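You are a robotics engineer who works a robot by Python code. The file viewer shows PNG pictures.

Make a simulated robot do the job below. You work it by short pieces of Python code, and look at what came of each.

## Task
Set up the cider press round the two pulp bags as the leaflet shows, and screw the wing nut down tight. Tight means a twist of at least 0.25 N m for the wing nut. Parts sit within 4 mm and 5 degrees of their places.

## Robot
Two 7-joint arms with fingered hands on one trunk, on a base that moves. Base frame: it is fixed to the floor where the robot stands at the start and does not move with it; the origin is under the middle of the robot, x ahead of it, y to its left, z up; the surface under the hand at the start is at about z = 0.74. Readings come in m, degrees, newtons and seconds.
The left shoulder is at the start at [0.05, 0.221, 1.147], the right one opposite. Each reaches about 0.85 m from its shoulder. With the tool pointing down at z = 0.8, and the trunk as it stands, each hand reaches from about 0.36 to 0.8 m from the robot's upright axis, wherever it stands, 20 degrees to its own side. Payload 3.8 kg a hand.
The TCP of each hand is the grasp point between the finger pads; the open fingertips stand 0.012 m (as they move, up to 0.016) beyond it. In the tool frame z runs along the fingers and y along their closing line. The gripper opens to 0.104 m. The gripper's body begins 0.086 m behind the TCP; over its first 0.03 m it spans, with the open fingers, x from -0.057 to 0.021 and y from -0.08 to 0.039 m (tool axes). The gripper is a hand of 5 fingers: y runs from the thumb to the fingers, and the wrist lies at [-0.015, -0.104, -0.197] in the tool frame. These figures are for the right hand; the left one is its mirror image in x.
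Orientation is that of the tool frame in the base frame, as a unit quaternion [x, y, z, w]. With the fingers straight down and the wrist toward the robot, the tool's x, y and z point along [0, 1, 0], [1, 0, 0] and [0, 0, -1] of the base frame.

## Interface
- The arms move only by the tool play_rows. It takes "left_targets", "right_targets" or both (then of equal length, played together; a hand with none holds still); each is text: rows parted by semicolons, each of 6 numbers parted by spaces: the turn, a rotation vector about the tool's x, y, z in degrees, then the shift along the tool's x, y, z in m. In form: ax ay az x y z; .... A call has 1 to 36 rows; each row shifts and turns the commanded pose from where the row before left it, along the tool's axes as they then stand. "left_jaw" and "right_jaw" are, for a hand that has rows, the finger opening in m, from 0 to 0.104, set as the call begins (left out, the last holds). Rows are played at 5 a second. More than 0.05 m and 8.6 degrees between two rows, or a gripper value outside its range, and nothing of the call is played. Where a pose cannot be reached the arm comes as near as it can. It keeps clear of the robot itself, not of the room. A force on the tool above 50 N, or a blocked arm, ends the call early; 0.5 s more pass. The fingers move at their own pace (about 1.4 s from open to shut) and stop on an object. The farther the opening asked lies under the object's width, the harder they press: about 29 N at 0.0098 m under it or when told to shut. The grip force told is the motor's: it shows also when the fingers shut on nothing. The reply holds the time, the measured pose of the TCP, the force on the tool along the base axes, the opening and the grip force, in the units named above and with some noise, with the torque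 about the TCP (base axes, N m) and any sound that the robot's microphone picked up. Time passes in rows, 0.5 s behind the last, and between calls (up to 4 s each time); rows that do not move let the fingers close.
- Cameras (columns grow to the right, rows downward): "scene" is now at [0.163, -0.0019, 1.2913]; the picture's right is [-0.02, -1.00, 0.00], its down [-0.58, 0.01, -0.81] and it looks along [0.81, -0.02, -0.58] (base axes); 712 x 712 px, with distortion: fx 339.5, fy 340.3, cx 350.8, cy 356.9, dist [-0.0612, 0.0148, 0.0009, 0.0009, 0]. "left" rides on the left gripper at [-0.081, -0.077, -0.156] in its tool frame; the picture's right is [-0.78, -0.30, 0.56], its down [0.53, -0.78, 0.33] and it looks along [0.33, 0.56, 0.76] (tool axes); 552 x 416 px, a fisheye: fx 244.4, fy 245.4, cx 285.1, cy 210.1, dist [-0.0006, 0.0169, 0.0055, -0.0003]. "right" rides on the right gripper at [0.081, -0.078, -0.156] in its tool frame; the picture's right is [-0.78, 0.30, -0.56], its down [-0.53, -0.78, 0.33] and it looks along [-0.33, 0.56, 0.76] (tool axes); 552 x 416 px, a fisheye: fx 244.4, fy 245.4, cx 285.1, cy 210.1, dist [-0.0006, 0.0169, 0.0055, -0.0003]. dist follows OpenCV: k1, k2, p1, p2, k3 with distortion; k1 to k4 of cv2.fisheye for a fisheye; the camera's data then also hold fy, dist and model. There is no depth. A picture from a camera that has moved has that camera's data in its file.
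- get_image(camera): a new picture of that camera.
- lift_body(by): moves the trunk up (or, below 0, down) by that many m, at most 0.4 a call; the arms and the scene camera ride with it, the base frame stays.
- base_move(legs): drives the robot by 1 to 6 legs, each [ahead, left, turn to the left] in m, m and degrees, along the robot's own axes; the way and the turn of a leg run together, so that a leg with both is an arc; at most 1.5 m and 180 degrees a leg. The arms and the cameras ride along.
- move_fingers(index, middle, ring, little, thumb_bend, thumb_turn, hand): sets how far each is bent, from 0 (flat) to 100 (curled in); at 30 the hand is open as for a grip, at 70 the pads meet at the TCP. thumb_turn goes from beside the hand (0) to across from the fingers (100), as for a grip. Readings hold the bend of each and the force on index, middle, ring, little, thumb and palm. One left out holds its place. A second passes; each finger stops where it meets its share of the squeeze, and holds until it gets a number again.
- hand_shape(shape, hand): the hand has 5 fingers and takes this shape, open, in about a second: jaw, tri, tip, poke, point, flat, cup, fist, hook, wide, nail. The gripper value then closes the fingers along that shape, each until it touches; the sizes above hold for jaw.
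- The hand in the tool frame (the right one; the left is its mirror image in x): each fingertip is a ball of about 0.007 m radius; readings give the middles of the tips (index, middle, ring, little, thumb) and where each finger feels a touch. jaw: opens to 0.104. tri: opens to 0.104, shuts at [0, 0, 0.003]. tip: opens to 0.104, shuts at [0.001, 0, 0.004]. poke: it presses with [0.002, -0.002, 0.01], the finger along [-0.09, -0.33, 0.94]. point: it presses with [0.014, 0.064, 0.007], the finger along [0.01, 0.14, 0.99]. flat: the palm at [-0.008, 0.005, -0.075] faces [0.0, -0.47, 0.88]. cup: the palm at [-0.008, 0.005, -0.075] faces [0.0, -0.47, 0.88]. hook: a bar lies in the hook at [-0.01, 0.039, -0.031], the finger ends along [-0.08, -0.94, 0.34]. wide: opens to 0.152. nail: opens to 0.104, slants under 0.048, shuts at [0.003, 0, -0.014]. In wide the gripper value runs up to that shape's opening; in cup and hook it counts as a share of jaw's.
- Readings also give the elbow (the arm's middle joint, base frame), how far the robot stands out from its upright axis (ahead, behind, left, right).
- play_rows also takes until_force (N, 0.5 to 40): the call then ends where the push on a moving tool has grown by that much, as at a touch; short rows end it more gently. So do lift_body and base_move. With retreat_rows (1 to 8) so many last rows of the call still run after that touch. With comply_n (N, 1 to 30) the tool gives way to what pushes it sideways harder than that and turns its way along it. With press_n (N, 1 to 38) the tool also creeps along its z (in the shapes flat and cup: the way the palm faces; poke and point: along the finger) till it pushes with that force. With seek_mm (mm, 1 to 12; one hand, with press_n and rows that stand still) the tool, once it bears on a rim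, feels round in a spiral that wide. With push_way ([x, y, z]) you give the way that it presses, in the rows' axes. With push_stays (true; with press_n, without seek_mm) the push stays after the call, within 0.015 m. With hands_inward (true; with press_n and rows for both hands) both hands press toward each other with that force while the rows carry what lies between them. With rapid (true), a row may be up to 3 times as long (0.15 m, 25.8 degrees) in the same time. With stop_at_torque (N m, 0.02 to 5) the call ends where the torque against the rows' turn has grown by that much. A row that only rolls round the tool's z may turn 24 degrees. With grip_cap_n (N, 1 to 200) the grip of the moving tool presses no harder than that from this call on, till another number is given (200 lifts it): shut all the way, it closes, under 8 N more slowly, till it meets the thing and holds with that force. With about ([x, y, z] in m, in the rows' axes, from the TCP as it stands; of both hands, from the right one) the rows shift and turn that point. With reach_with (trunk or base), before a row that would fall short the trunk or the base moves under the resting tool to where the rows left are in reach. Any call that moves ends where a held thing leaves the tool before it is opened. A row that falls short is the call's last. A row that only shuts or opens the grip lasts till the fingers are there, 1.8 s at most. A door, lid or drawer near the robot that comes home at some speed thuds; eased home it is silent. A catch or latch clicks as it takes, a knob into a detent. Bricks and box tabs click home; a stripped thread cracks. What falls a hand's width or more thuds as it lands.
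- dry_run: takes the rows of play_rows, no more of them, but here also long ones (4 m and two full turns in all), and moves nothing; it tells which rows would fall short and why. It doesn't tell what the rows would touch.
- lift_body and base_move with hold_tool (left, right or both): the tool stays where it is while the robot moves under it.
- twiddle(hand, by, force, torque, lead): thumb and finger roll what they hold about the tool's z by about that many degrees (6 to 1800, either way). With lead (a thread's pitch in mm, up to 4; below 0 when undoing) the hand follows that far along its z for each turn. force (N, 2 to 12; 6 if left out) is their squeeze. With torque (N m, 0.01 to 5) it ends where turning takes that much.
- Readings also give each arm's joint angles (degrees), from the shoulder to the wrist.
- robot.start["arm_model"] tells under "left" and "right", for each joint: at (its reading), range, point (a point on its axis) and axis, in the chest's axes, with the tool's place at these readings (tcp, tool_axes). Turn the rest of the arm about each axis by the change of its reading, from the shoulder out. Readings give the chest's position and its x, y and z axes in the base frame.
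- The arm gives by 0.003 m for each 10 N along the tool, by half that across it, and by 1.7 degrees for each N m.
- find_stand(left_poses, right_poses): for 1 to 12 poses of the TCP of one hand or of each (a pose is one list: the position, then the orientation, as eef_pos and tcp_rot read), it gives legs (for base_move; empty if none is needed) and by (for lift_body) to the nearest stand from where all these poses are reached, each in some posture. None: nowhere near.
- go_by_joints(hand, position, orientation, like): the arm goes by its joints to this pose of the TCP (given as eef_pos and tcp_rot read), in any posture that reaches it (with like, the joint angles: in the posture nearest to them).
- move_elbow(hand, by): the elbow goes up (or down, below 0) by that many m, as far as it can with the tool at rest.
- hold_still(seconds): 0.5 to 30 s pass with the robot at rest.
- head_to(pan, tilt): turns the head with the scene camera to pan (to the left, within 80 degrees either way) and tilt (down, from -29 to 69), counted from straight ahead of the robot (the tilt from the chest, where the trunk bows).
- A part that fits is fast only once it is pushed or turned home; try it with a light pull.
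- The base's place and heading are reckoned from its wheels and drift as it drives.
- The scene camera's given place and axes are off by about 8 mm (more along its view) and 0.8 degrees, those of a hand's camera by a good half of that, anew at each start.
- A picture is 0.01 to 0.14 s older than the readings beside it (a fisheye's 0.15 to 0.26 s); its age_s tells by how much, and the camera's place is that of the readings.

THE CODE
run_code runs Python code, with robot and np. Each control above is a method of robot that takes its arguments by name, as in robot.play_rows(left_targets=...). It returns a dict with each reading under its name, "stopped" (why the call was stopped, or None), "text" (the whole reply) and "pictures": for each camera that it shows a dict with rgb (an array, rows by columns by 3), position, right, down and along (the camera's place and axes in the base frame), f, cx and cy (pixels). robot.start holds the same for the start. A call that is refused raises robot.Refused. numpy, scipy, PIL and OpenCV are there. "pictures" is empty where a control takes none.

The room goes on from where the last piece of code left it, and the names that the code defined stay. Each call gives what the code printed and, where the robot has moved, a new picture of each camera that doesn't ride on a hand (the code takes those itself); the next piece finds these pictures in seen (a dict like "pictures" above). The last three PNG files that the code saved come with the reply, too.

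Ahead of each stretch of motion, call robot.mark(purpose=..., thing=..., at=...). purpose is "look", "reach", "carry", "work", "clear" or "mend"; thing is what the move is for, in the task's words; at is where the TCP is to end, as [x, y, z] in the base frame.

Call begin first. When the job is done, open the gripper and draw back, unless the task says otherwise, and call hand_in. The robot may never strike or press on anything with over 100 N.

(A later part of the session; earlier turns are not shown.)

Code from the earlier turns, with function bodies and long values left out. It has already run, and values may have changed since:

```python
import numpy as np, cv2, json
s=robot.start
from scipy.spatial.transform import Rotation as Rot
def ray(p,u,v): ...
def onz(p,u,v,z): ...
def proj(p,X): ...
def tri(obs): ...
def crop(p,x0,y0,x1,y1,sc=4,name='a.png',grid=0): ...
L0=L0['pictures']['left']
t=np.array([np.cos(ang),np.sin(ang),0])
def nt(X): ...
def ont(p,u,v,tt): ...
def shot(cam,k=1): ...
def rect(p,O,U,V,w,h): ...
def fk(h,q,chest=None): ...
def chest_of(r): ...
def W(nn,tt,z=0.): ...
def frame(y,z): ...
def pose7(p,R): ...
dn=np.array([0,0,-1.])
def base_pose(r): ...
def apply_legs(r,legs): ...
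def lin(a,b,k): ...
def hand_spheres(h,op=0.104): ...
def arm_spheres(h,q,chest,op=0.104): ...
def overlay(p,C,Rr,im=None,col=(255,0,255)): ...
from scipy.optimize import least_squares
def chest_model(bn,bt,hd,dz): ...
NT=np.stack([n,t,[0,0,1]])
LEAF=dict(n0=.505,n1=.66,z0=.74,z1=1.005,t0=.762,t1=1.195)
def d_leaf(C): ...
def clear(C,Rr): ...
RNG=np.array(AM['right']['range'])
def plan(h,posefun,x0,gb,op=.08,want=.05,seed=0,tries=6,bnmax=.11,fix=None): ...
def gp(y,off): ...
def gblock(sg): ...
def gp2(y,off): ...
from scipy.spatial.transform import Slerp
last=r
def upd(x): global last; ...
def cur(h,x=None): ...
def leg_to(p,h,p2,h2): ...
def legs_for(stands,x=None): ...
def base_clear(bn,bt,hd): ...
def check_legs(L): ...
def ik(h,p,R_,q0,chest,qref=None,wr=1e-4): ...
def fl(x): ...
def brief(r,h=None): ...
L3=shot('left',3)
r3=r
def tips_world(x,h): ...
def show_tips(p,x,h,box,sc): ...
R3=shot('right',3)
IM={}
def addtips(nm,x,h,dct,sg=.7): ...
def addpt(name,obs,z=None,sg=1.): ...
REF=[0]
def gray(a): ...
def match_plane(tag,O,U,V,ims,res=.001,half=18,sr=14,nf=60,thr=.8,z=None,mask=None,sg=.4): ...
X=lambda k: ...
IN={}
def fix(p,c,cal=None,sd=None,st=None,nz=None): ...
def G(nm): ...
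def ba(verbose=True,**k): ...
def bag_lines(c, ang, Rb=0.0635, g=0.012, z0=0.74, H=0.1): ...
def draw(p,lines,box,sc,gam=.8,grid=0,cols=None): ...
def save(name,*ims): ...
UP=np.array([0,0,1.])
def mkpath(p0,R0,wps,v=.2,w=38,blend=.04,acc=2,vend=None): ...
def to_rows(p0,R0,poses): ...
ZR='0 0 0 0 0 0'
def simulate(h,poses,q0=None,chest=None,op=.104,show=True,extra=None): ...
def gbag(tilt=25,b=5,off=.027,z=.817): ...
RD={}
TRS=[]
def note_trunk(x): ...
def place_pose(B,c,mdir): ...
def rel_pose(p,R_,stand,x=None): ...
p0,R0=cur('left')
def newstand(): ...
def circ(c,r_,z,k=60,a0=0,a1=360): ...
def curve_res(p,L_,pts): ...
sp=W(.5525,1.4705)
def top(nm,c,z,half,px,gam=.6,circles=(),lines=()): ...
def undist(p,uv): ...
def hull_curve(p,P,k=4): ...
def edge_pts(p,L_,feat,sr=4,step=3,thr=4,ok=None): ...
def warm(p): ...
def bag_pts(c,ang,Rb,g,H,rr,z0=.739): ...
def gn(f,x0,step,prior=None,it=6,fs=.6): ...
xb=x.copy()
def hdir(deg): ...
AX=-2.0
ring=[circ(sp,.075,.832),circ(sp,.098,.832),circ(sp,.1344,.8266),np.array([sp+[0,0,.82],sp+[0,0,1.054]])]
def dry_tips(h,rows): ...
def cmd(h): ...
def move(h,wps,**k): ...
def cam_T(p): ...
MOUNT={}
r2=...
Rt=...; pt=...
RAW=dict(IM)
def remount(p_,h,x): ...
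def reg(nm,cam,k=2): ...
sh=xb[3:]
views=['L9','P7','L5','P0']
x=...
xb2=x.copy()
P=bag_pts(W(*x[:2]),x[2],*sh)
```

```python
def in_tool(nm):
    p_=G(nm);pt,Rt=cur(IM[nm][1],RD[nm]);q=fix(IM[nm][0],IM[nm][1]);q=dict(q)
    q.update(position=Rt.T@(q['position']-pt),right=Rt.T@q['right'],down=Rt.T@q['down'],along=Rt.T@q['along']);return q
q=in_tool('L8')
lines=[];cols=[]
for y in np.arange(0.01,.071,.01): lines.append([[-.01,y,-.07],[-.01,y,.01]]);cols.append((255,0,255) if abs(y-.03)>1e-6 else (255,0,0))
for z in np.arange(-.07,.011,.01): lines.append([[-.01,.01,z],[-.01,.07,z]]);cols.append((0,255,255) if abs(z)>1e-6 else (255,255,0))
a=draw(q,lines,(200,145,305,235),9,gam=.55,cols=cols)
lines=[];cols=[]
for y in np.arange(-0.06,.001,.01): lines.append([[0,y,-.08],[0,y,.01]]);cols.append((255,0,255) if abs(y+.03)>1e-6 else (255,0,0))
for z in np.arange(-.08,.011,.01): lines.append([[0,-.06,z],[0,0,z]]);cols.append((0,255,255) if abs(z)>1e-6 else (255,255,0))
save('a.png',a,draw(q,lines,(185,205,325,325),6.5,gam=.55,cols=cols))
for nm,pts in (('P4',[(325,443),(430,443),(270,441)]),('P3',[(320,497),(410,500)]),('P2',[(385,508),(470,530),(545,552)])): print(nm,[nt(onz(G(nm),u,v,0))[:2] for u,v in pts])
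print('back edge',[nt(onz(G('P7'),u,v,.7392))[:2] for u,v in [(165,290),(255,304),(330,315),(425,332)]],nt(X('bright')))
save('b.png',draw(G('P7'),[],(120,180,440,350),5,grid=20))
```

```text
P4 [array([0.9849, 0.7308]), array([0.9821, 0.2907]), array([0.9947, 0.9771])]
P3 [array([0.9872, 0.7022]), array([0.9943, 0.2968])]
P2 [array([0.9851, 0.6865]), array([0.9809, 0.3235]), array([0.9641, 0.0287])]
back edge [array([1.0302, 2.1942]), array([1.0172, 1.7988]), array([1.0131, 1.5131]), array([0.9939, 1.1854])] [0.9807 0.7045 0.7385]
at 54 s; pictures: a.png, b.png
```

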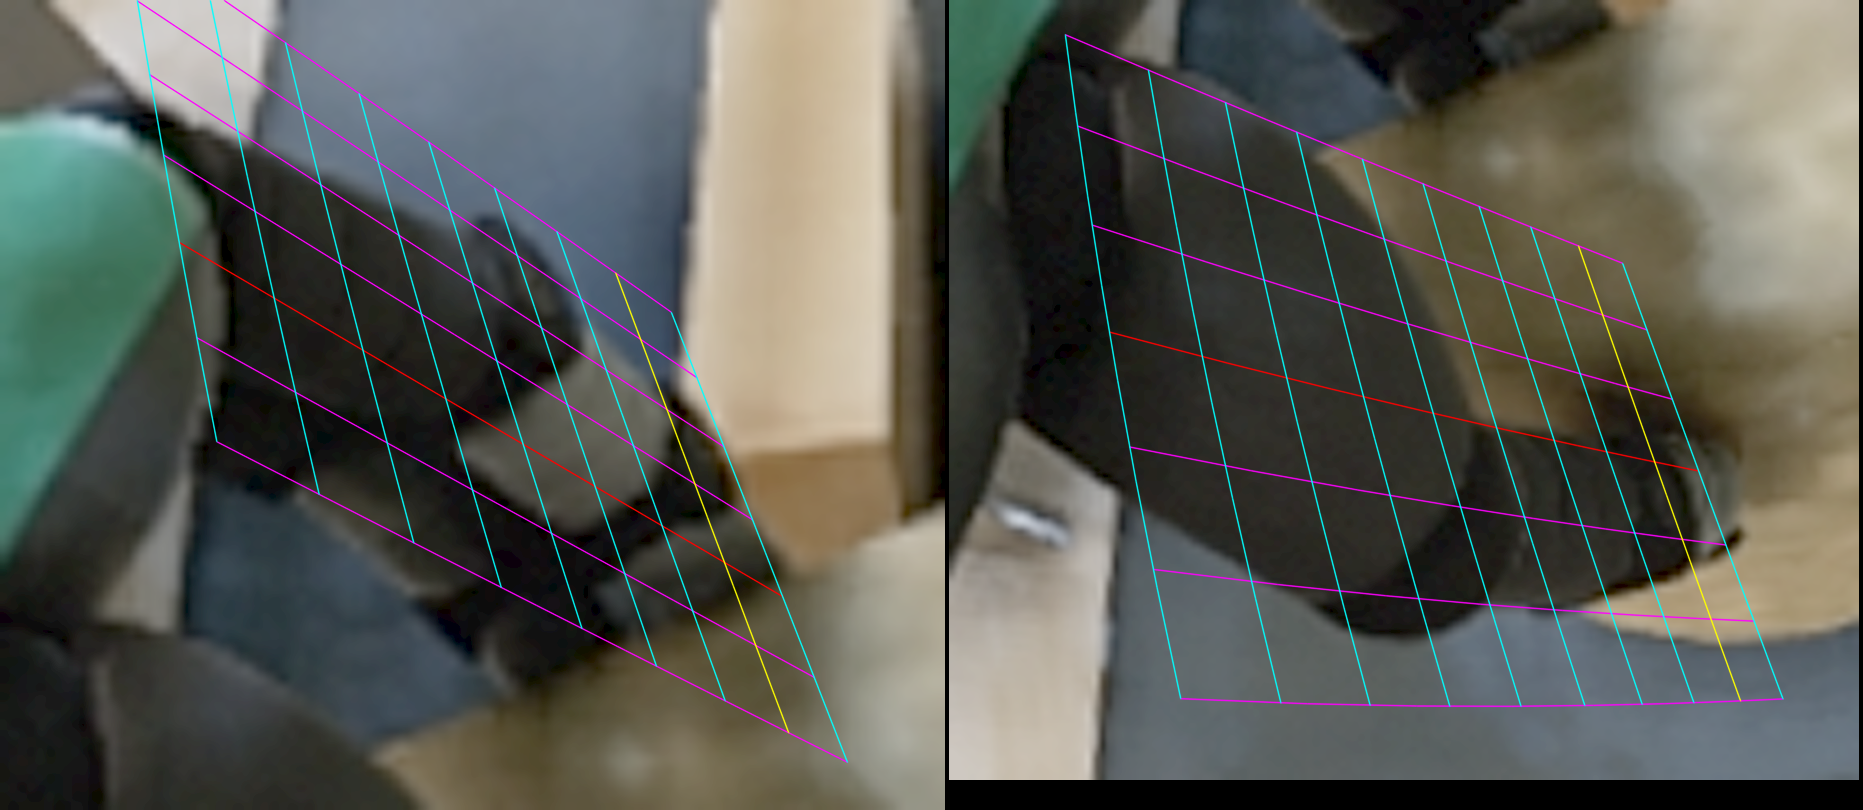

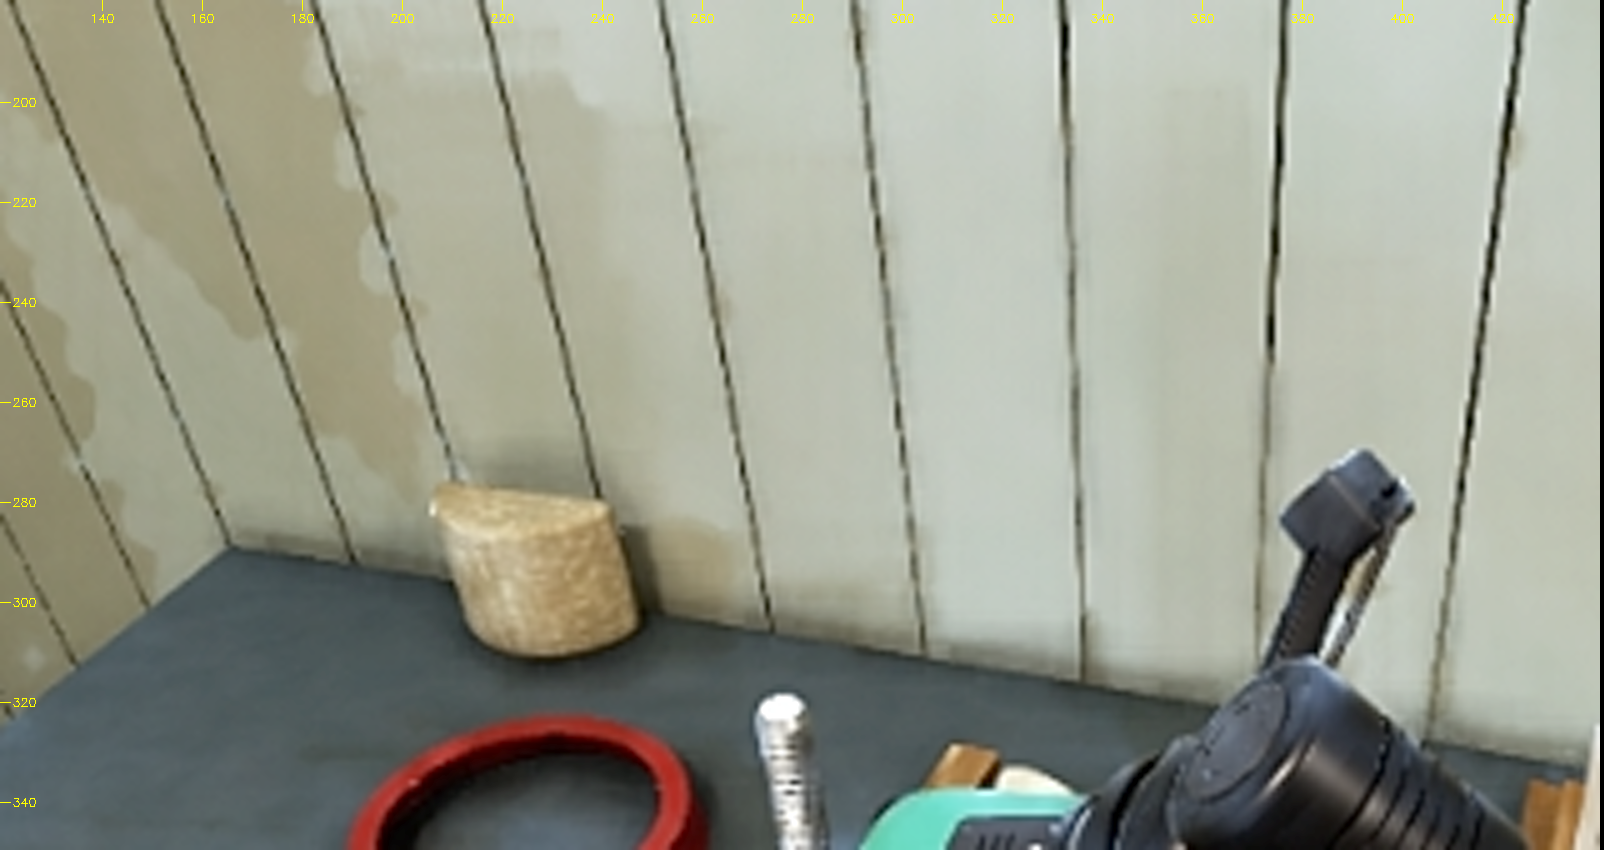

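```python
save('a.png',draw(G('P7'),[],(35,330,235,470),8,grid=10,gam=.7))
save('b.png',draw(G('L9'),[],(195,65,305,195),9,grid=10,gam=.7))
```

```text
at 54 s; pictures: a.png, b.png
```

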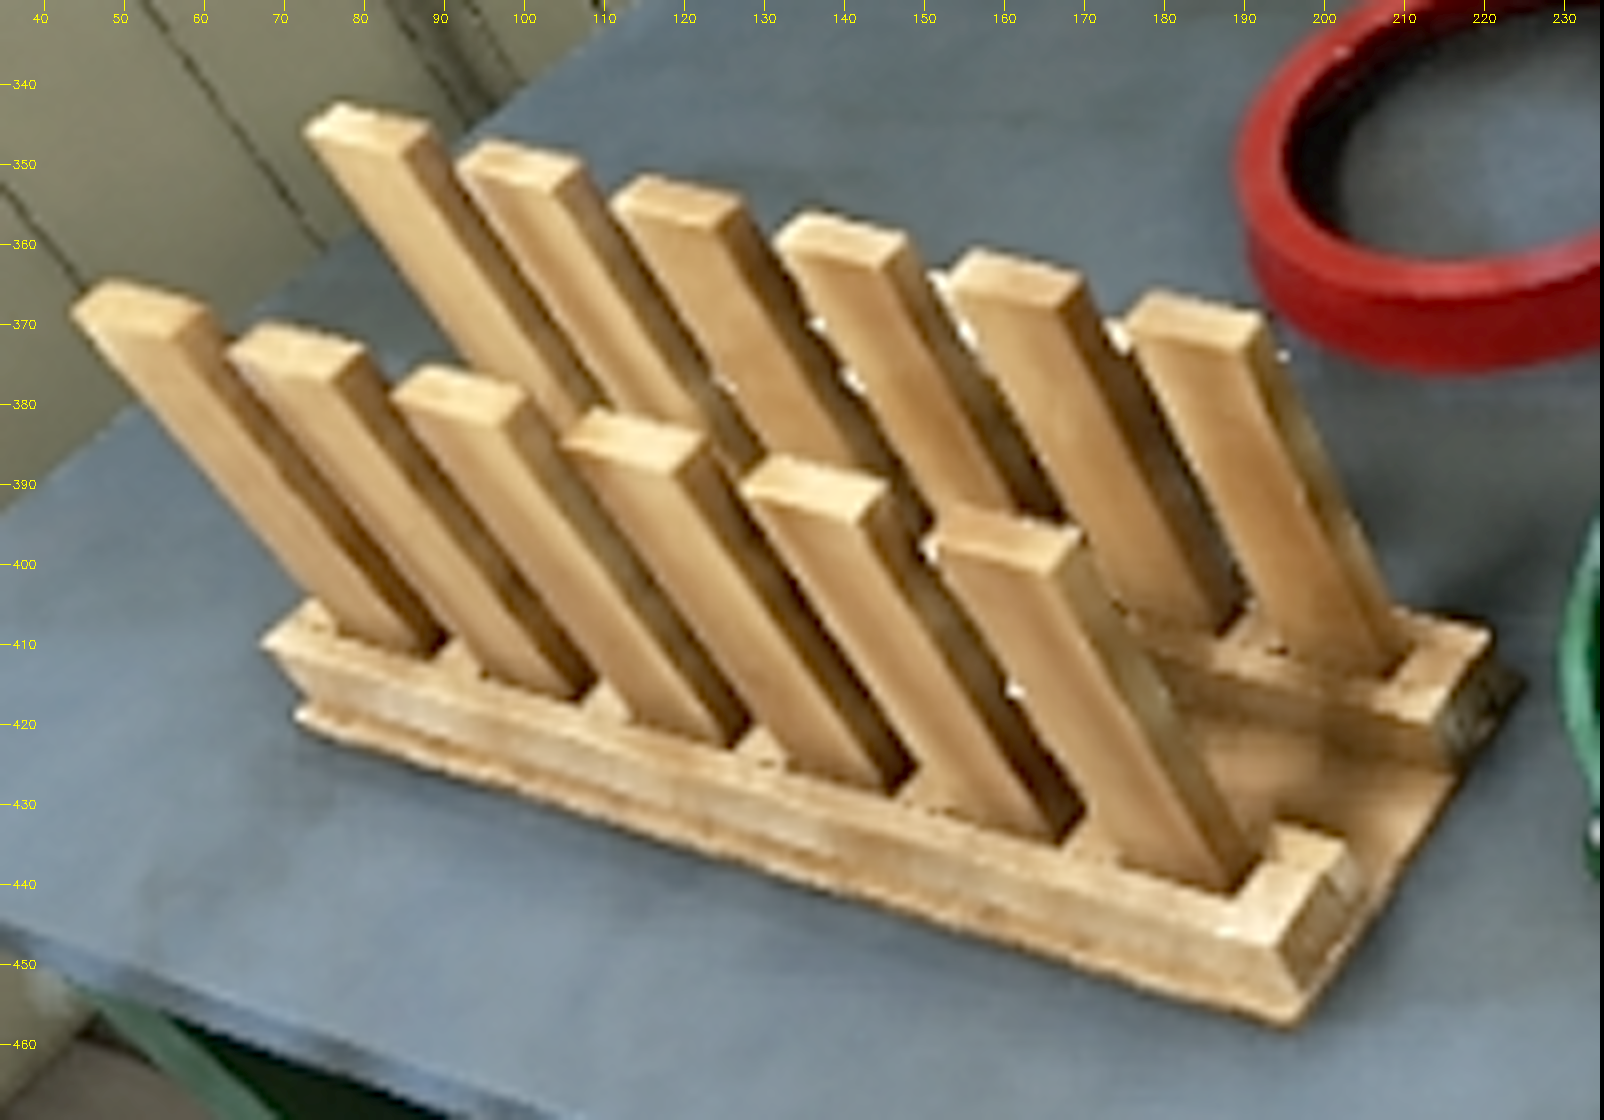

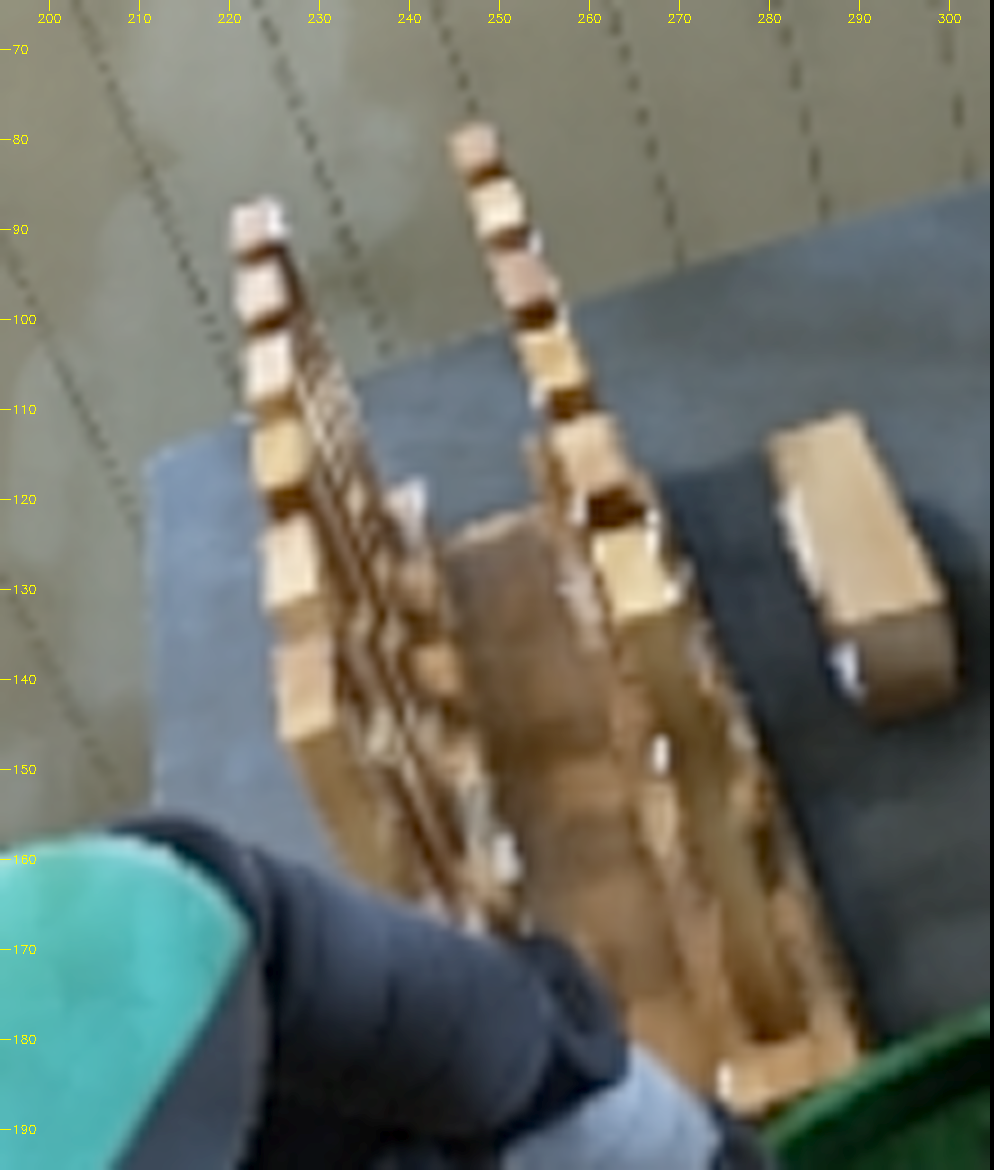

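```python
fP=[(159.9,397.2),(136.5,390.5),(113.8,385.2),(91.8,379),(71.6,373.6),(52.3,368.2)];bP=[(183.6,369.8),(161.6,364.6),(139.6,360),(119.3,355),(99.6,350.3),(80.3,345.5)]
fL=[(228.4,141),(226.9,127.2),(225.5,115.2),(224.4,105),(223.4,96.8),(223,89.5)];bL=[(265,128),(259.7,114.8),(255.6,104.4),(252.6,95.3),(250,87.3),(247.2,80.6)]
for i in range(6):
    addpt(f'sF{i}',[('P7',*fP[i]),('L9',*fL[i])],sg=.5);addpt(f'sB{i}',[('P7',*bP[i]),('L9',*bL[i])],sg=.5)
ba(False)
for i in range(6): print(nt(X(f'sF{i}')),nt(X(f'sB{i}')))
zt=np.mean([X(f's{a}{i}')[2] for a in 'FB' for i in range(6)])
print([nt(onz(G('P7'),u,v,zt))[:2] for u,v in [(150.3,398.2),(165.7,401.2),(169.8,396.2),(153.8,392.8)]],nt(onz(G('P7'),196.5,458,.739)),nt(onz(G('P7'),225.5,415,.739)),nt(onz(G('P7'),71.5,419.5,.739)))
def d_box(Xn,lo,hi): return np.linalg.norm(np.maximum(0,np.maximum(np.array(lo)-Xn,Xn-np.array(hi))),axis=1)
LEAF.update(n0=nt(X('lbr'))[0],n1=nt(X('ltr'))[0]+.005,t0=nt(X('ltr'))[1],t1=nt(X('ltl'))[1]);print(LEAF)
RACK=[[.43,1.66,.74],[.535,2.02,zt]]
def clear(C,Rr):
    Xn=C@NT.T;S=nt(sp)
    ontab=np.hypot(np.maximum(0,.28+.033*(Xn[:,1]-.72)-Xn[:,0]),np.maximum(0,Xn[:,2]-.74))
    spn=np.hypot(np.hypot(Xn[:,0]-S[0],Xn[:,1]-S[1]),np.maximum(0,Xn[:,2]-1.054))-.009
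    return np.minimum(d_leaf(C),d_box(Xn,*RACK))-Rr, .986+.033*(Xn[:,1]-.7)-Xn[:,0]-Rr, ontab-Rr, spn-Rr
def base_clear(bn,bt,hd):
    out=[]
    for ln,lt in ((.325,.775),(.31,.24),(.37,2.135)):
        c,s_=np.cos(np.radians(hd)),np.sin(np.radians(hd)); dx=(ln-bn)*c+(lt-bt)*s_; dy=-(ln-bn)*s_+(lt-bt)*c
        out.append(np.hypot(max(abs(dx)-.13,0),max(abs(dy)-.13,0))-.135-.03)
    return np.array(out)
print('table front',nt(X('bnear')),[nt(onz(G('P7'),u,v,.7392))[:2] for u,v in [(0,433),(200,503),(450,580)]],'leg',nt(onz(G('P7'),143,535,0)))
def bag_grasp(h,c,mdir,ztop,tilt=25,roll=12,yflat=.038,along=.0265,depth=.016,g=.0114):
    dd=np.cross(mdir,UP)*(-1 if h=='left' else 1)*-1   # from the grip toward the bag's middle
    R_=frame(mdir,dn);dd=R_[:,0]*(1 if h=='right' else -1)
    R_=frame(mdir,dn*np.cos(np.radians(tilt))+dd*np.sin(np.radians(tilt)))
    R_=Rot.from_rotvec(np.cross(mdir,UP)*np.radians(roll)).as_matrix()@R_
    contact=c*[1,1,0]-mdir*g-dd*along+[0,0,ztop-depth]
    return contact-R_@np.array([0,yflat,.004]),R_
c2=W(*xb2[:2]);m2=-hdir(xb2[2])
for h in ('left','right'):
    p_,R_=bag_grasp(h,c2,m2,.847);print(h,nt(p_),nt(p_+R_@[0,-.104,-.197]))
def plan2(h,poses,x0,op=.08,want=.05,tries=5,bnmax=.14,seed=0,qinit=None,fixb=False,j4min=25,show=3):
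    rng=np.random.default_rng(seed);res=[];K=len(poses)
    lo1=RNG[:,0]+8;lo1[3]=j4min;lo1[1]=0
    lo=np.r_[-.2,.3,-80,-.2,np.tile(lo1,K)];hi=np.r_[bnmax,2.1,90,.22,np.tile(RNG[:,1]-8,K)]
    def f(x):
        ch=chest_model(*x[:4]);o=[np.maximum(0,.04-base_clear(*x[:3]))*30,(x[:4]-x0)*np.array([.02,.02,.0002,.02])*(1e3 if fixb else 1)]
        for k,(p,R_) in enumerate(poses):
            q=x[4+7*k:11+7*k];C,Rr,T,RT=arm_spheres(h,q,ch,op);cl=clear(C,Rr)
            o+=[(T-p)*100,Rot.from_matrix(RT@R_.T).as_rotvec()*30,np.maximum(0,want-cl[0][:17])*10,np.maximum(0,.05-cl[2][:17])*10,np.maximum(0,.05-cl[3][:15])*10,(q-[40,25,0,80,0,-60,0])*.0002]
        return np.concatenate(o)
    for k in range(tries):
        xi=np.clip(np.r_[np.array(x0)+(k>0)*rng.normal(0,1,4)*[.0,.05,15,.05],np.tile((np.array([50,30,0,70,0,-70,0]) if qinit is None else qinit)+(k>0)*rng.normal(0,30,7),K)],lo+1e-3,hi-1e-3)
        o=least_squares(f,xi,bounds=(lo,hi),x_scale=np.r_[.1,.1,30,.1,[30]*7*K],max_nfev=50);res.append((o.cost,o.x))
    res.sort(key=lambda a:a[0])
    for c,x in res[:show]:
        print(round(c,4),'base',x[:4].round(3))
        for k,(p,R_) in enumerate(poses):
            C,Rr,T,RT=arm_spheres(h,x[4+7*k:11+7*k],chest_model(*x[:4]),op);print('    q',x[4+7*k:11+7*k].round(),[round(float(c[:17].min()),3) for c in clear(C,Rr)],round(float(np.linalg.norm(T-p)),4))
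    return res
for h,hd in (('left',-30),('right',30)):
    print(h);plan2(h,[bag_grasp(h,c2,m2,.847)],[.1,1.75,hd,.05],tries=3,show=2)
    plan2(h,[bag_grasp(h,sp,-hdir(90+AX),.917)],[.05,1.7,0,.1],tries=3,show=2)
```

```text
[0.4309 1.6946 0.9163] [0.5118 1.6928 0.916 ]
[0.4339 1.7538 0.9166] [0.5129 1.7494 0.9185]
[0.436  1.8144 0.916 ] [0.5148 1.8105 0.9172]
[0.4387 1.8754 0.9167] [0.5181 1.8702 0.9171]
[0.4408 1.9337 0.9171] [0.5213 1.9308 0.9169]
[0.4442 1.9937 0.9168] [0.523  1.9902 0.9183]
[array([0.4232, 1.7115]), array([0.4241, 1.6755]), array([0.4375, 1.6753]), array([0.4374, 1.7138])] [0.4075 1.6591 0.739 ] [0.5361 1.6539 0.739 ] [0.4235 2.0435 0.739 ]
{'n0': np.float64(0.5164678944027766), 'n1': np.float64(0.6708808880607421), 'z0': 0.74, 'z1': 1.003, 't0': np.float64(0.7515424234621698), 't1': np.float64(1.1700963532508437)}
table front [0.2848 0.7273 0.7389] [array([0.3419, 2.1942]), array([0.3152, 1.5941]), array([0.295 , 1.0853])] leg [0.3725 2.1569 0.    ]
left [0.9708 1.9175 0.8266] [0.8355 2.0065 0.9797]
right [0.9685 1.8612 0.8266] [0.8263 1.7838 0.9797]
left
0.0001 base [  0.132   1.894 -35.855   0.053]
    q [ 40.  28.  10.  47.  39. -38.   2.] [0.05, 0.15, 0.182, 0.533] 0.0
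0.0001 base [  0.119   1.902 -34.803  -0.023]
    q [ 45.  41.  -7.  60.  45. -43.  22.] [0.05, 0.143, 0.16, 0.537] 0.0
0.0002 base [  0.091   1.784 -34.518   0.081]
    q [ 42.   1.   0.  61.  54. -89. -48.] [0.05, 0.281, 0.225, 0.158] 0.0
0.0002 base [  0.058   1.688 -28.547   0.052]
    q [ 49.  24. -29.  65.  89. -82. -44.] [0.05, 0.279, 0.227, 0.158] 0.0
right
0.0001 base [ 0.134  1.809 41.56   0.072]
    q [ 36.  29.   3.  50.  24. -32.  29.] [0.05, 0.143, 0.195, 0.131] 0.0
0.0001 base [ 0.117  1.804 38.972  0.054]
    q [ 46.  25.   4.  42.  23. -32.  23.] [0.05, 0.145, 0.192, 0.147] 0.0
0.0002 base [-0.101  1.991 10.839 -0.043]
    q [ 43.   6.  29.  98. -47. -83.  63.] [0.07, 0.523, 0.131, 0.174] 0.0
0.0002 base [-0.118  1.984 12.026  0.005]
    q [ 33.  18.  18.  89. -36. -85.  80.] [0.067, 0.532, 0.188, 0.168] 0.0
at 54 s; pictures: none, as the robot has not moved
```

```python
G2=bag_grasp('left',c2,m2,.847);PL2=bag_grasp('left',sp,-hdir(90+AX),.917)
res=plan2('left',[G2,PL2,(PL2[0]+[0,0,.06],PL2[1])],[.13,1.85,-35,.1],tries=3,qinit=np.array([40,20,10,50,45,-60,-20]))
def other_clear(h,st,dz,q=None):
    C,Rr,T,_=arm_spheres(h,last[h+'_joint angles'] if q is None else q,chest_model(*st,dz));return nt(T),[round(float(c.min()),3) for c in clear(C,Rr)]
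for st in [(.13,1.85,-35),(.13,1.85,-25),(.13,1.8,-40)]:
    for dz in (.05,.1,.15):
        ch=chest_model(*st,dz);q1,e1=ik('left',*G2,[40,28,10,47,39,-38,2],ch);q2,e2=ik('left',*PL2,[42,5,0,61,54,-89,-48],ch)
        cl=[round(float(clear(*arm_spheres('left',q,ch)[:2])[0][:17].min()),3) for q in (q1,q2)]
        print(st,dz,q1.round(),round(e1,3),q2.round(),round(e2,3),cl,other_clear('right',st,dz),base_clear(*st)[2].round(3))
```

```text
0.0003 base [  0.134   1.897 -45.718   0.084]
    q [ 29.  28.  31.  51.  38. -39.  -6.] [0.051, 0.154, 0.178, 0.51] 0.0
    q [ 41.   3.  -5.  62.  56. -78. -39.] [0.05, 0.276, 0.227, 0.158] 0.0
    q [ 43.   1.  -1.  69.  52. -85. -33.] [0.057, 0.274, 0.234, 0.171] 0.0
0.0003 base [  0.139   1.892 -41.565   0.069]
    q [ 30.  31.  18.  53.  41. -38.   2.] [0.05, 0.15, 0.182, 0.533] 0.0
    q [ 47.  10. -23.  62.  70. -71. -34.] [0.05, 0.274, 0.227, 0.159] 0.0
    q [ 48.   6. -15.  68.  62. -81. -28.] [0.053, 0.272, 0.23, 0.172] 0.0
0.0004 base [  0.101   1.883 -46.61    0.072]
    q [ 38.  34.  32.  37.  42. -37. -15.] [0.068, 0.152, 0.175, 0.49] 0.0
    q [ 45.  12. -11.  60.  67. -76. -38.] [0.05, 0.276, 0.227, 0.158] 0.0
    q [ 47.  12.  -9.  67.  64. -82. -31.] [0.058, 0.273, 0.235, 0.171] 0.0
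(0.13, 1.85, -35) 0.05 [ 40.  31.  12.  46.  45. -39.  -4.] 0.0 [ 45.  -5.  -5.  65.  51. -86. -39.] 0.0 [0.043, 0.02] (array([0.4676, 1.3303, 0.9531]), [0.15, 0.477, 0.196, 0.085]) 0.076
(0.13, 1.85, -35) 0.1 [ 55.  29.  22.  11.  52. -28. -36.] 0.002 [ 45.  -5.  -4.  52.  52. -80. -48.] 0.0 [0.141, 0.081] (array([0.4656, 1.3317, 1.0295]), [0.184, 0.479, 0.275, 0.142]) 0.076
(0.13, 1.85, -35) 0.15 [ 50.  27.  27.  11.  54. -23. -43.] 0.03 [ 49.  -5.  -4.  33.  55. -72. -58.] 0.0 [0.165, 0.137] (array([0.464 , 1.3328, 1.0959]), [0.214, 0.481, 0.343, 0.158]) 0.076
(0.13, 1.85, -25) 0.05 [ 63.  21.   9.  17.  44. -32. -21.] 0.0 [ 54. -12. -12.  47.  53. -81. -45.] 0.0 [0.102, 0.062] (array([0.5527, 1.3969, 0.9531]), [0.162, 0.39, 0.196, 0.034]) 0.065
(0.13, 1.85, -25) 0.1 [ 60.  21.  -3.  11.  63. -23. -28.] 0.028 [ 61. -14. -10.  21.  57. -72. -58.] 0.0 [0.142, 0.137] (array([0.5505, 1.3979, 1.0295]), [0.18, 0.393, 0.272, 0.05]) 0.065
(0.13, 1.85, -25) 0.15 [ 54.  20.  -5.  11.  71. -19. -34.] 0.057 [ 62. -11. -43.  11.  93. -62. -66.] 0.019 [0.159, 0.135] (array([0.5487, 1.3987, 1.0959]), [0.207, 0.395, 0.326, 0.067]) 0.065
(0.13, 1.8, -40) 0.05 [ 29.  38.  23.  50.  53. -42. -10.] 0.0 [ 34.   2.   1.  82.  54. -93. -36.] 0.0 [0.033, -0.016] (array([0.421 , 1.2529, 0.9531]), [0.145, 0.523, 0.196, 0.148]) 0.116
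(0.13, 1.8, -40) 0.1 [ 39.  36.  24.  28.  59. -35. -29.] 0.0 [ 32.   2.   1.  72.  54. -87. -44.] 0.0 [0.105, 0.038] (array([0.4192, 1.2544, 1.0295]), [0.185, 0.526, 0.275, 0.188]) 0.116
(0.13, 1.8, -40) 0.15 [ 44.  35.  31.  11.  63. -28. -49.] 0.021 [ 32.   2.   1.  61.  55. -81. -52.] 0.0 [0.167, 0.095] (array([0.4176, 1.2557, 1.0959]), [0.219, 0.528, 0.343, 0.235]) 0.116
at 54 s; pictures: none, as the robot has not moved
```

```python
note_trunk(last);print(TRS)
TR={'dz':[-0.225,-.03,0,0.12,.15,0.231],'x':[0.07,.0191,0.0109,-0.02,TRS[-1][1],-0.03],'z':[0.925,1.121,1.1521,1.2736,1.304,1.385],'pitch':[22,10.3,8.1,2.0,TRS[-1][3],0.0]}
ST=(.13,1.87,-40)
p0,Rr0=cmd('left')
robot.mark(purpose='clear',thing='pulp bag',at=fl(p0-Rr0[:,2]*.07))
r=upd(robot.play_rows(left_targets=ZR,left_jaw=0.068));brief(r,'left')
reg('L12','left')
pc,Rc=rel_pose(W(.86,1.925,1.06),G2[1],ST);print(nt(pc))
wps=[(p0-Rr0[:,2]*.05,Rr0),(W(.45,1.45,1.06),Slerp([0,1],Rot.from_matrix([Rr0,Rc]))(.25).as_matrix()),(W(.47,1.58,1.08),Slerp([0,1],Rot.from_matrix([Rr0,Rc]))(.75).as_matrix()),(pc,Rc)]
ps=mkpath(p0,Rr0,wps);Q=simulate('left',ps[3:],op=.08)
save('a.png',draw(G('L12'),ring,(220,90,450,350),4,gam=.6))
```

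```text
[(-0.03, 0.0191, np.float64(1.121), 10.3), (0.0, 0.0109, np.float64(1.1521), 8.1), (0.12, -0.0223, np.float64(1.2734), 2.0), (0.15, -0.0253, np.float64(1.3028), 1.2), (0.15, -0.0251, np.float64(1.3042), 1.1)]
t 55.4 stopped None base [-0.0102  1.1943] -7.700000000000003 chest [0.8082, 0.8879, 1.305]
left nt [0.5222 1.4308 0.9041] F [-1.3, -0.7, 3.0] M [0.15, 0.05, 0.04] w 0.0678 g 0.1 [0.1, 0.0, 2.7, 0.0, 0.0, 0.0] q [11.3, 12.3, -16.7, 96.4, -32.3, -94.0, 111.7]
  * left_mean force [-0.16, -0.43, 0.28]
  * left_touch [None, None, [0.0332, 0.0212, -0.0281], None, None]
  * right_mean force [-0.04, -0.23, -0.06]
  * left joints allow a turn about the tool's z of [130.0, -120.0]
[0.5775 1.6309 1.06  ]
sim 11 rows; end q [  4.  44.  20.  98.  40. -58.  35.] err 0.0 clear leaf/wall/table/spindle [0.134 0.389 0.246 0.045]
at 55 s; pictures: scene, a.png
```

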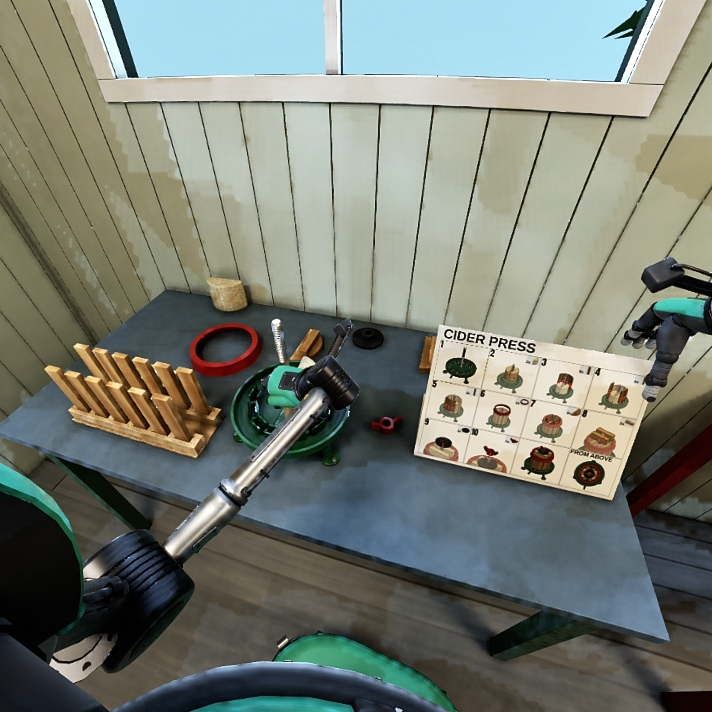

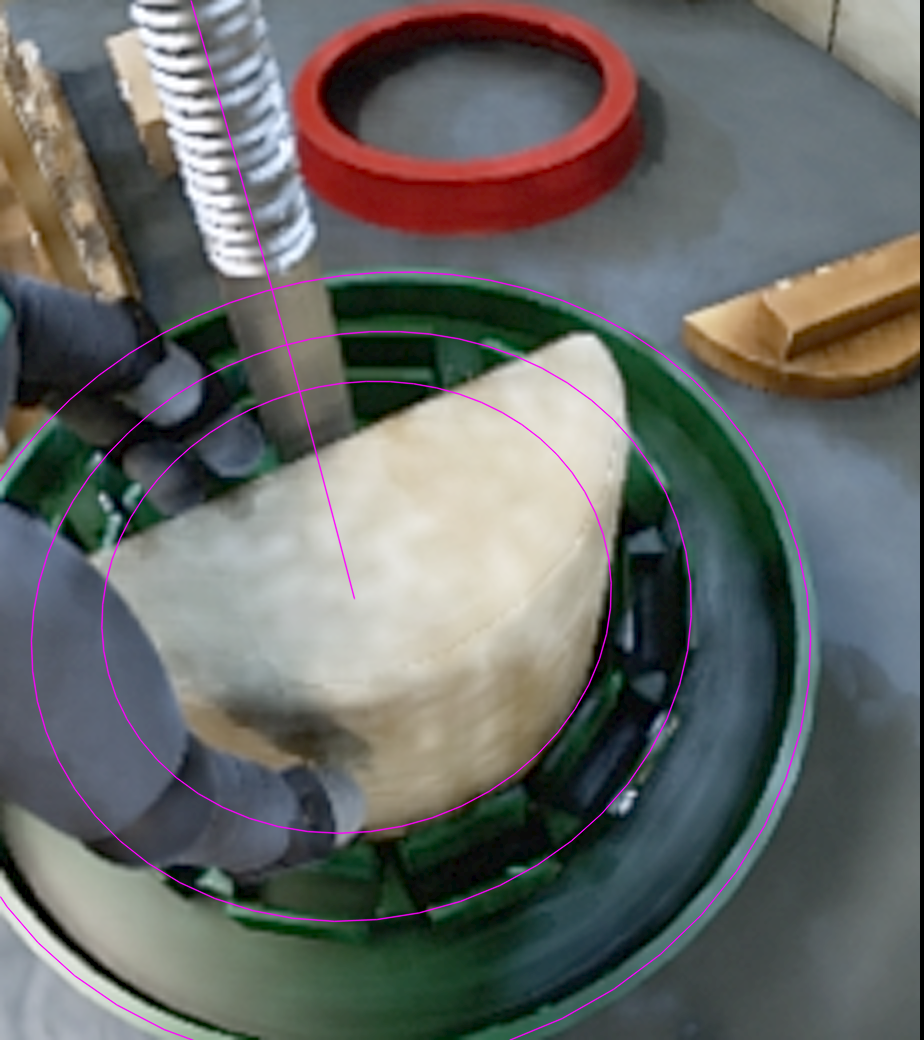

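```python
r=move('left',wps,jaw=.068)
reg('L13','left',3);reg('P9','scene',3)
P=bag_pts(sp-t*.0025,-90+AX,*sh,z0=.809)
save('a.png',draw(G('P9'),[hull_curve(G('P9'),P)],(215,305,365,485),6,gam=.6),draw(G('L13'),[hull_curve(G('L13'),P)],(230,130,552,416),3,gam=.6))
L=legs_for([(0.05,1.6,-28),ST]);check_legs(L)
for i in range(2):
    for u in (0,.25,.5,.75,1):
        p_,h_=apply_legs(last,L[:i]+[[x*u for x in L[i]]]);st=(*nt(p_)[:2],h_+44);print(other_clear('left',st,.15),other_clear('right',st,.15))
```

```text
t 59.2 stopped None base [-0.0103  1.1944] -7.700000000000003 chest [0.8087, 0.8879, 1.3046]
left nt [0.5782 1.6291 1.0608] F [0.0, 0.1, -0.4] M [-0.03, -0.01, 0.0] w 0.0678 g 0.2 [0.0, 0.1, 0.0, 0.0, 0.0, 0.0] q [2.7, 46.7, 18.6, 98.1, 41.0, -56.7, 37.3]
  * left joints allow a turn about the tool's z of [110.0, -150.0]
   off target mm [ 0.8 -1.8  0.8] deg 0.13
0 0 [-0.0103  1.1944] -7.7 [0.1882 0.6697 0.6966]
0 0.2 [-0.0098  1.2768] -11.8 [0.2544 0.7448 0.6254]
0 0.4 [-0.0035  1.359 ] -15.8 [0.3212 0.8193 0.5537]
0 0.6 [0.0086 1.4405] -19.9 [0.388  0.8929 0.481 ]
0 0.8 [0.0265 1.521 ] -23.9 [0.4547 0.9655 0.4056]
0 1 [0.05 1.6 ] -28.0 [0.5209 1.037  0.3276]
1 0 [0.05 1.6 ] -28.0 [0.5209 1.037  0.3276]
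1 0.2 [0.0614 1.6552] -30.4 [0.5702 1.0888 0.2749]
1 0.4 [0.0752 1.71  ] -32.8 [0.6192 1.1401 0.222 ]
1 0.6 [0.0912 1.7641] -35.2 [0.6679 1.1909 0.1688]
1 0.8 [0.1095 1.8174] -37.6 [0.7162 1.2413 0.1155]
1 1 [0.13 1.87] -40.0 [0.7643 1.2911 0.0623]
(array([0.5783, 1.6258, 1.0605]), [0.136, 0.378, 0.299, 0.111]) (array([0.523 , 0.8881, 1.1009]), [0.122, 0.401, 0.332, 0.506])
(array([0.6156, 1.675 , 1.0605]), [0.125, 0.34, 0.299, 0.163]) (array([0.4953, 0.9452, 1.1009]), [0.142, 0.431, 0.344, 0.454])
(array([0.6572, 1.7208, 1.0605]), [0.139, 0.298, 0.299, 0.219]) (array([0.4728, 1.0044, 1.1009]), [0.161, 0.456, 0.349, 0.403])
(array([0.7027, 1.7627, 1.0605]), [0.164, 0.253, 0.299, 0.274]) (array([0.4556, 1.0655, 1.1009]), [0.177, 0.477, 0.349, 0.354])
(array([0.7516, 1.8004, 1.0605]), [0.177, 0.205, 0.299, 0.323]) (array([0.4439, 1.1278, 1.1009]), [0.188, 0.492, 0.349, 0.308])
(array([0.7516, 1.8004, 1.0605]), [0.177, 0.205, 0.299, 0.323]) (array([0.4439, 1.1278, 1.1009]), [0.188, 0.492, 0.349, 0.308])
(array([0.7758, 1.8324, 1.0605]), [0.162, 0.181, 0.299, 0.361]) (array([0.4333, 1.1768, 1.1009]), [0.199, 0.505, 0.349, 0.278])
(array([0.8017, 1.8631, 1.0605]), [0.156, 0.156, 0.299, 0.4]) (array([0.4253, 1.2263, 1.1009]), [0.209, 0.516, 0.349, 0.253])
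(array([0.8291, 1.8923, 1.0605]), [0.168, 0.129, 0.299, 0.44]) (array([0.4199, 1.2761, 1.1009]), [0.225, 0.525, 0.349, 0.226])
(array([0.858 , 1.9201, 1.0605]), [0.194, 0.1, 0.299, 0.479]) (array([0.4171, 1.3262, 1.1009]), [0.248, 0.531, 0.349, 0.185])
at 59 s; pictures: scene, a.png
```

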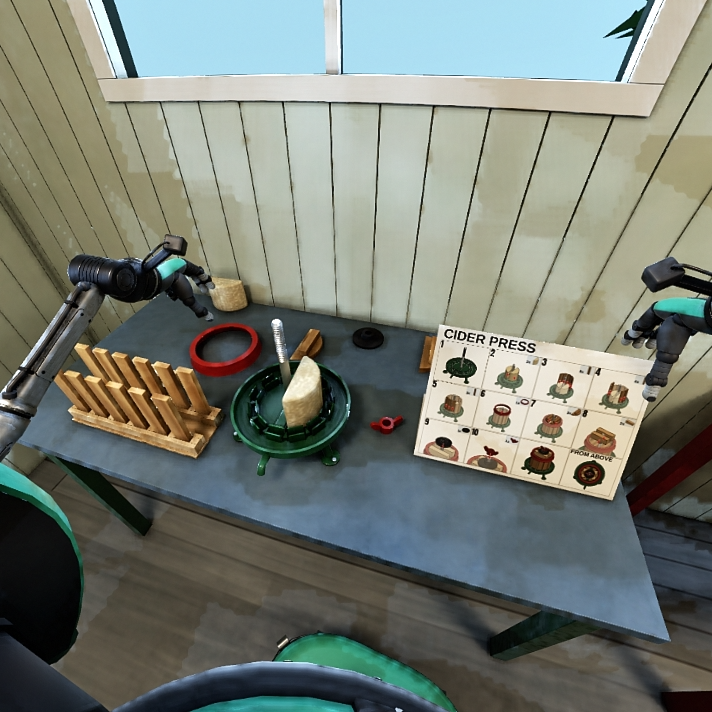

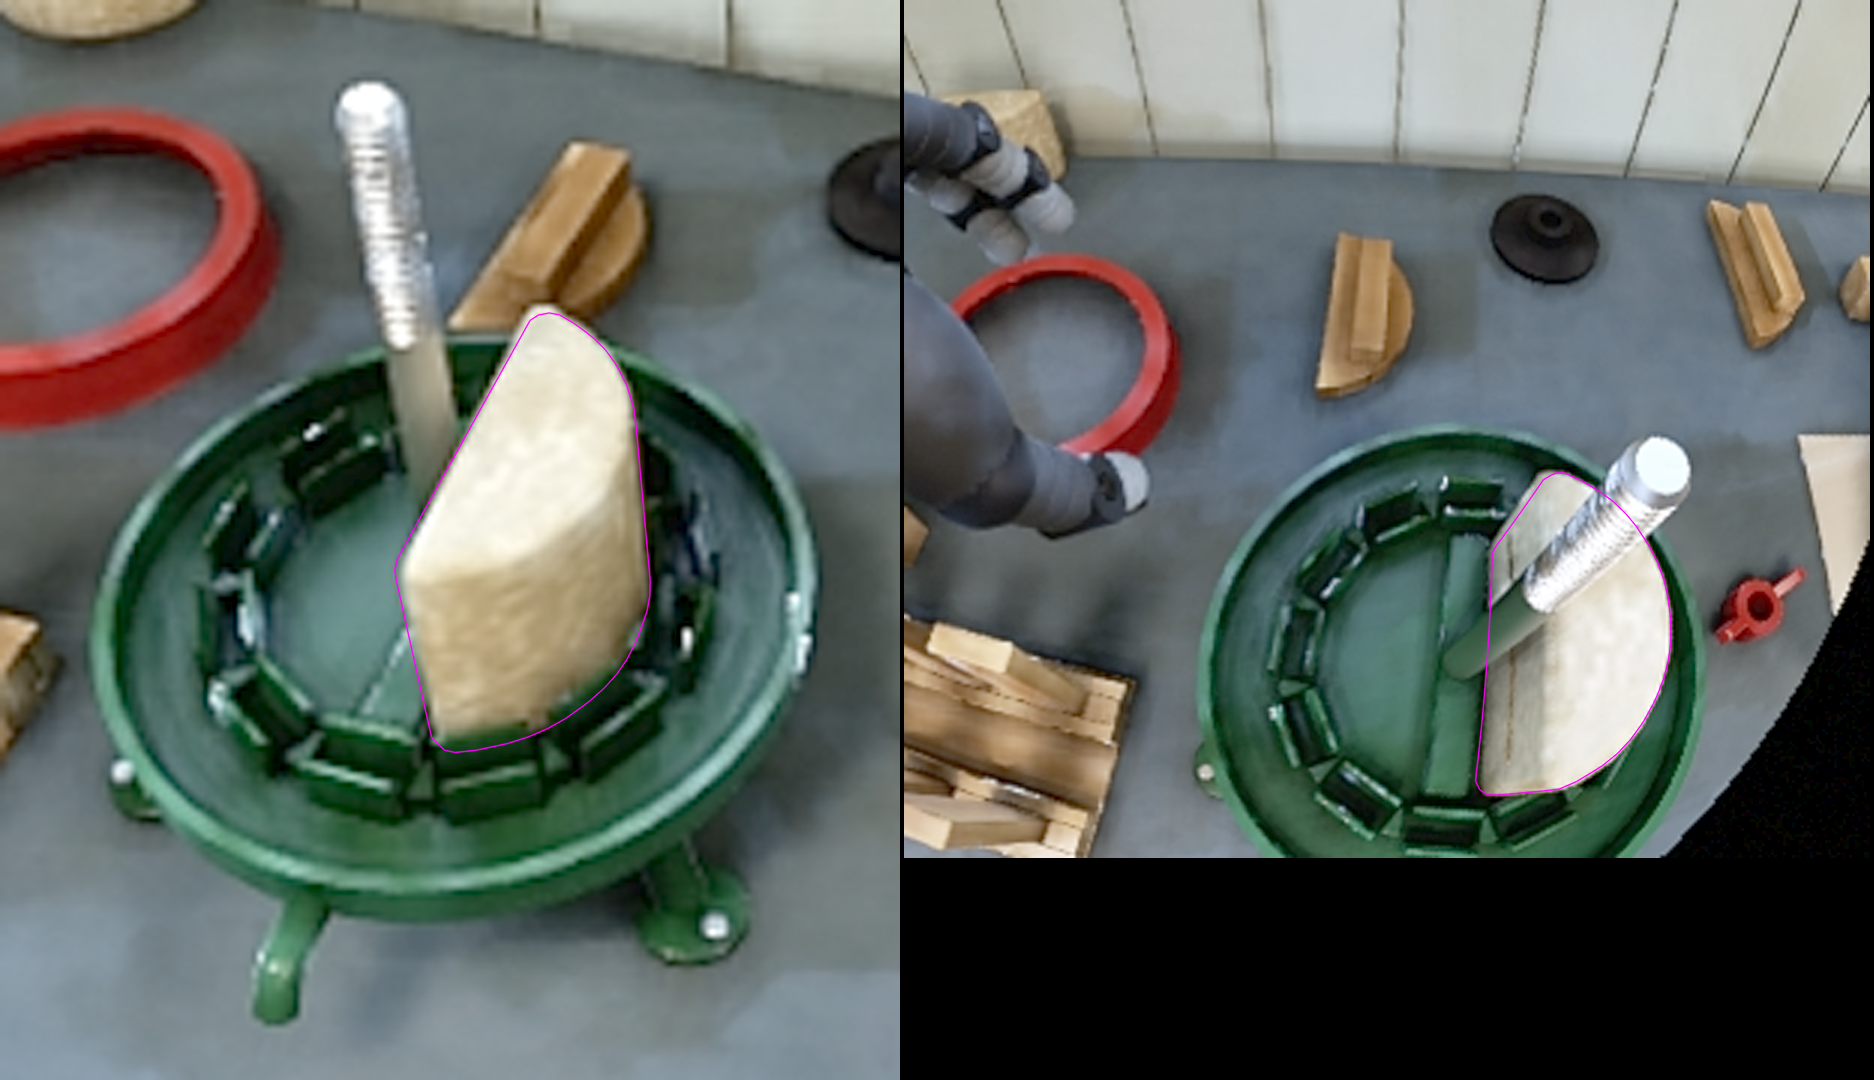

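```python
addpt('sptop',[('L13',482.7,282.7)],sg=.4);addpt('bolt',[('P9',334.3,459)],sg=.5);addpt('bolt2',[('P9',235.2,433.4),('L13',330,387)],sg=.5)
ba(False);print(nt(X('sptop')),nt(X('bolt')),nt(X('bolt2')))
def rectl(c,ang,r0,r1,hw,z):
    e=hdir(ang);f_=hdir(ang+90);return np.array([c*[1,1,0]+e*a+f_*b+[0,0,z] for a,b in ((r0,-hw),(r1,-hw),(r1,hw),(r0,hw),(r0,-hw))])
sock=lambda c,ax,z:[rectl(c,ax+30*k,.0805,.0955,.0185,z) for k in range(12)]
save('a.png',top('L13',sp,.833,.11,950,lines=sock(sp,AX,.833),gam=.5),top('L10',sp,.833,.11,950,lines=sock(sp,AX,.833),gam=.5))
save('b.png',draw(G('L13'),[],(340,275,460,416),9,gam=.5,grid=10))
```

```text
[0.5532 1.4701 1.054 ] [0.4748 1.3478 0.749 ] [0.4849 1.5977 0.7484]
at 59 s; pictures: a.png, b.png
```

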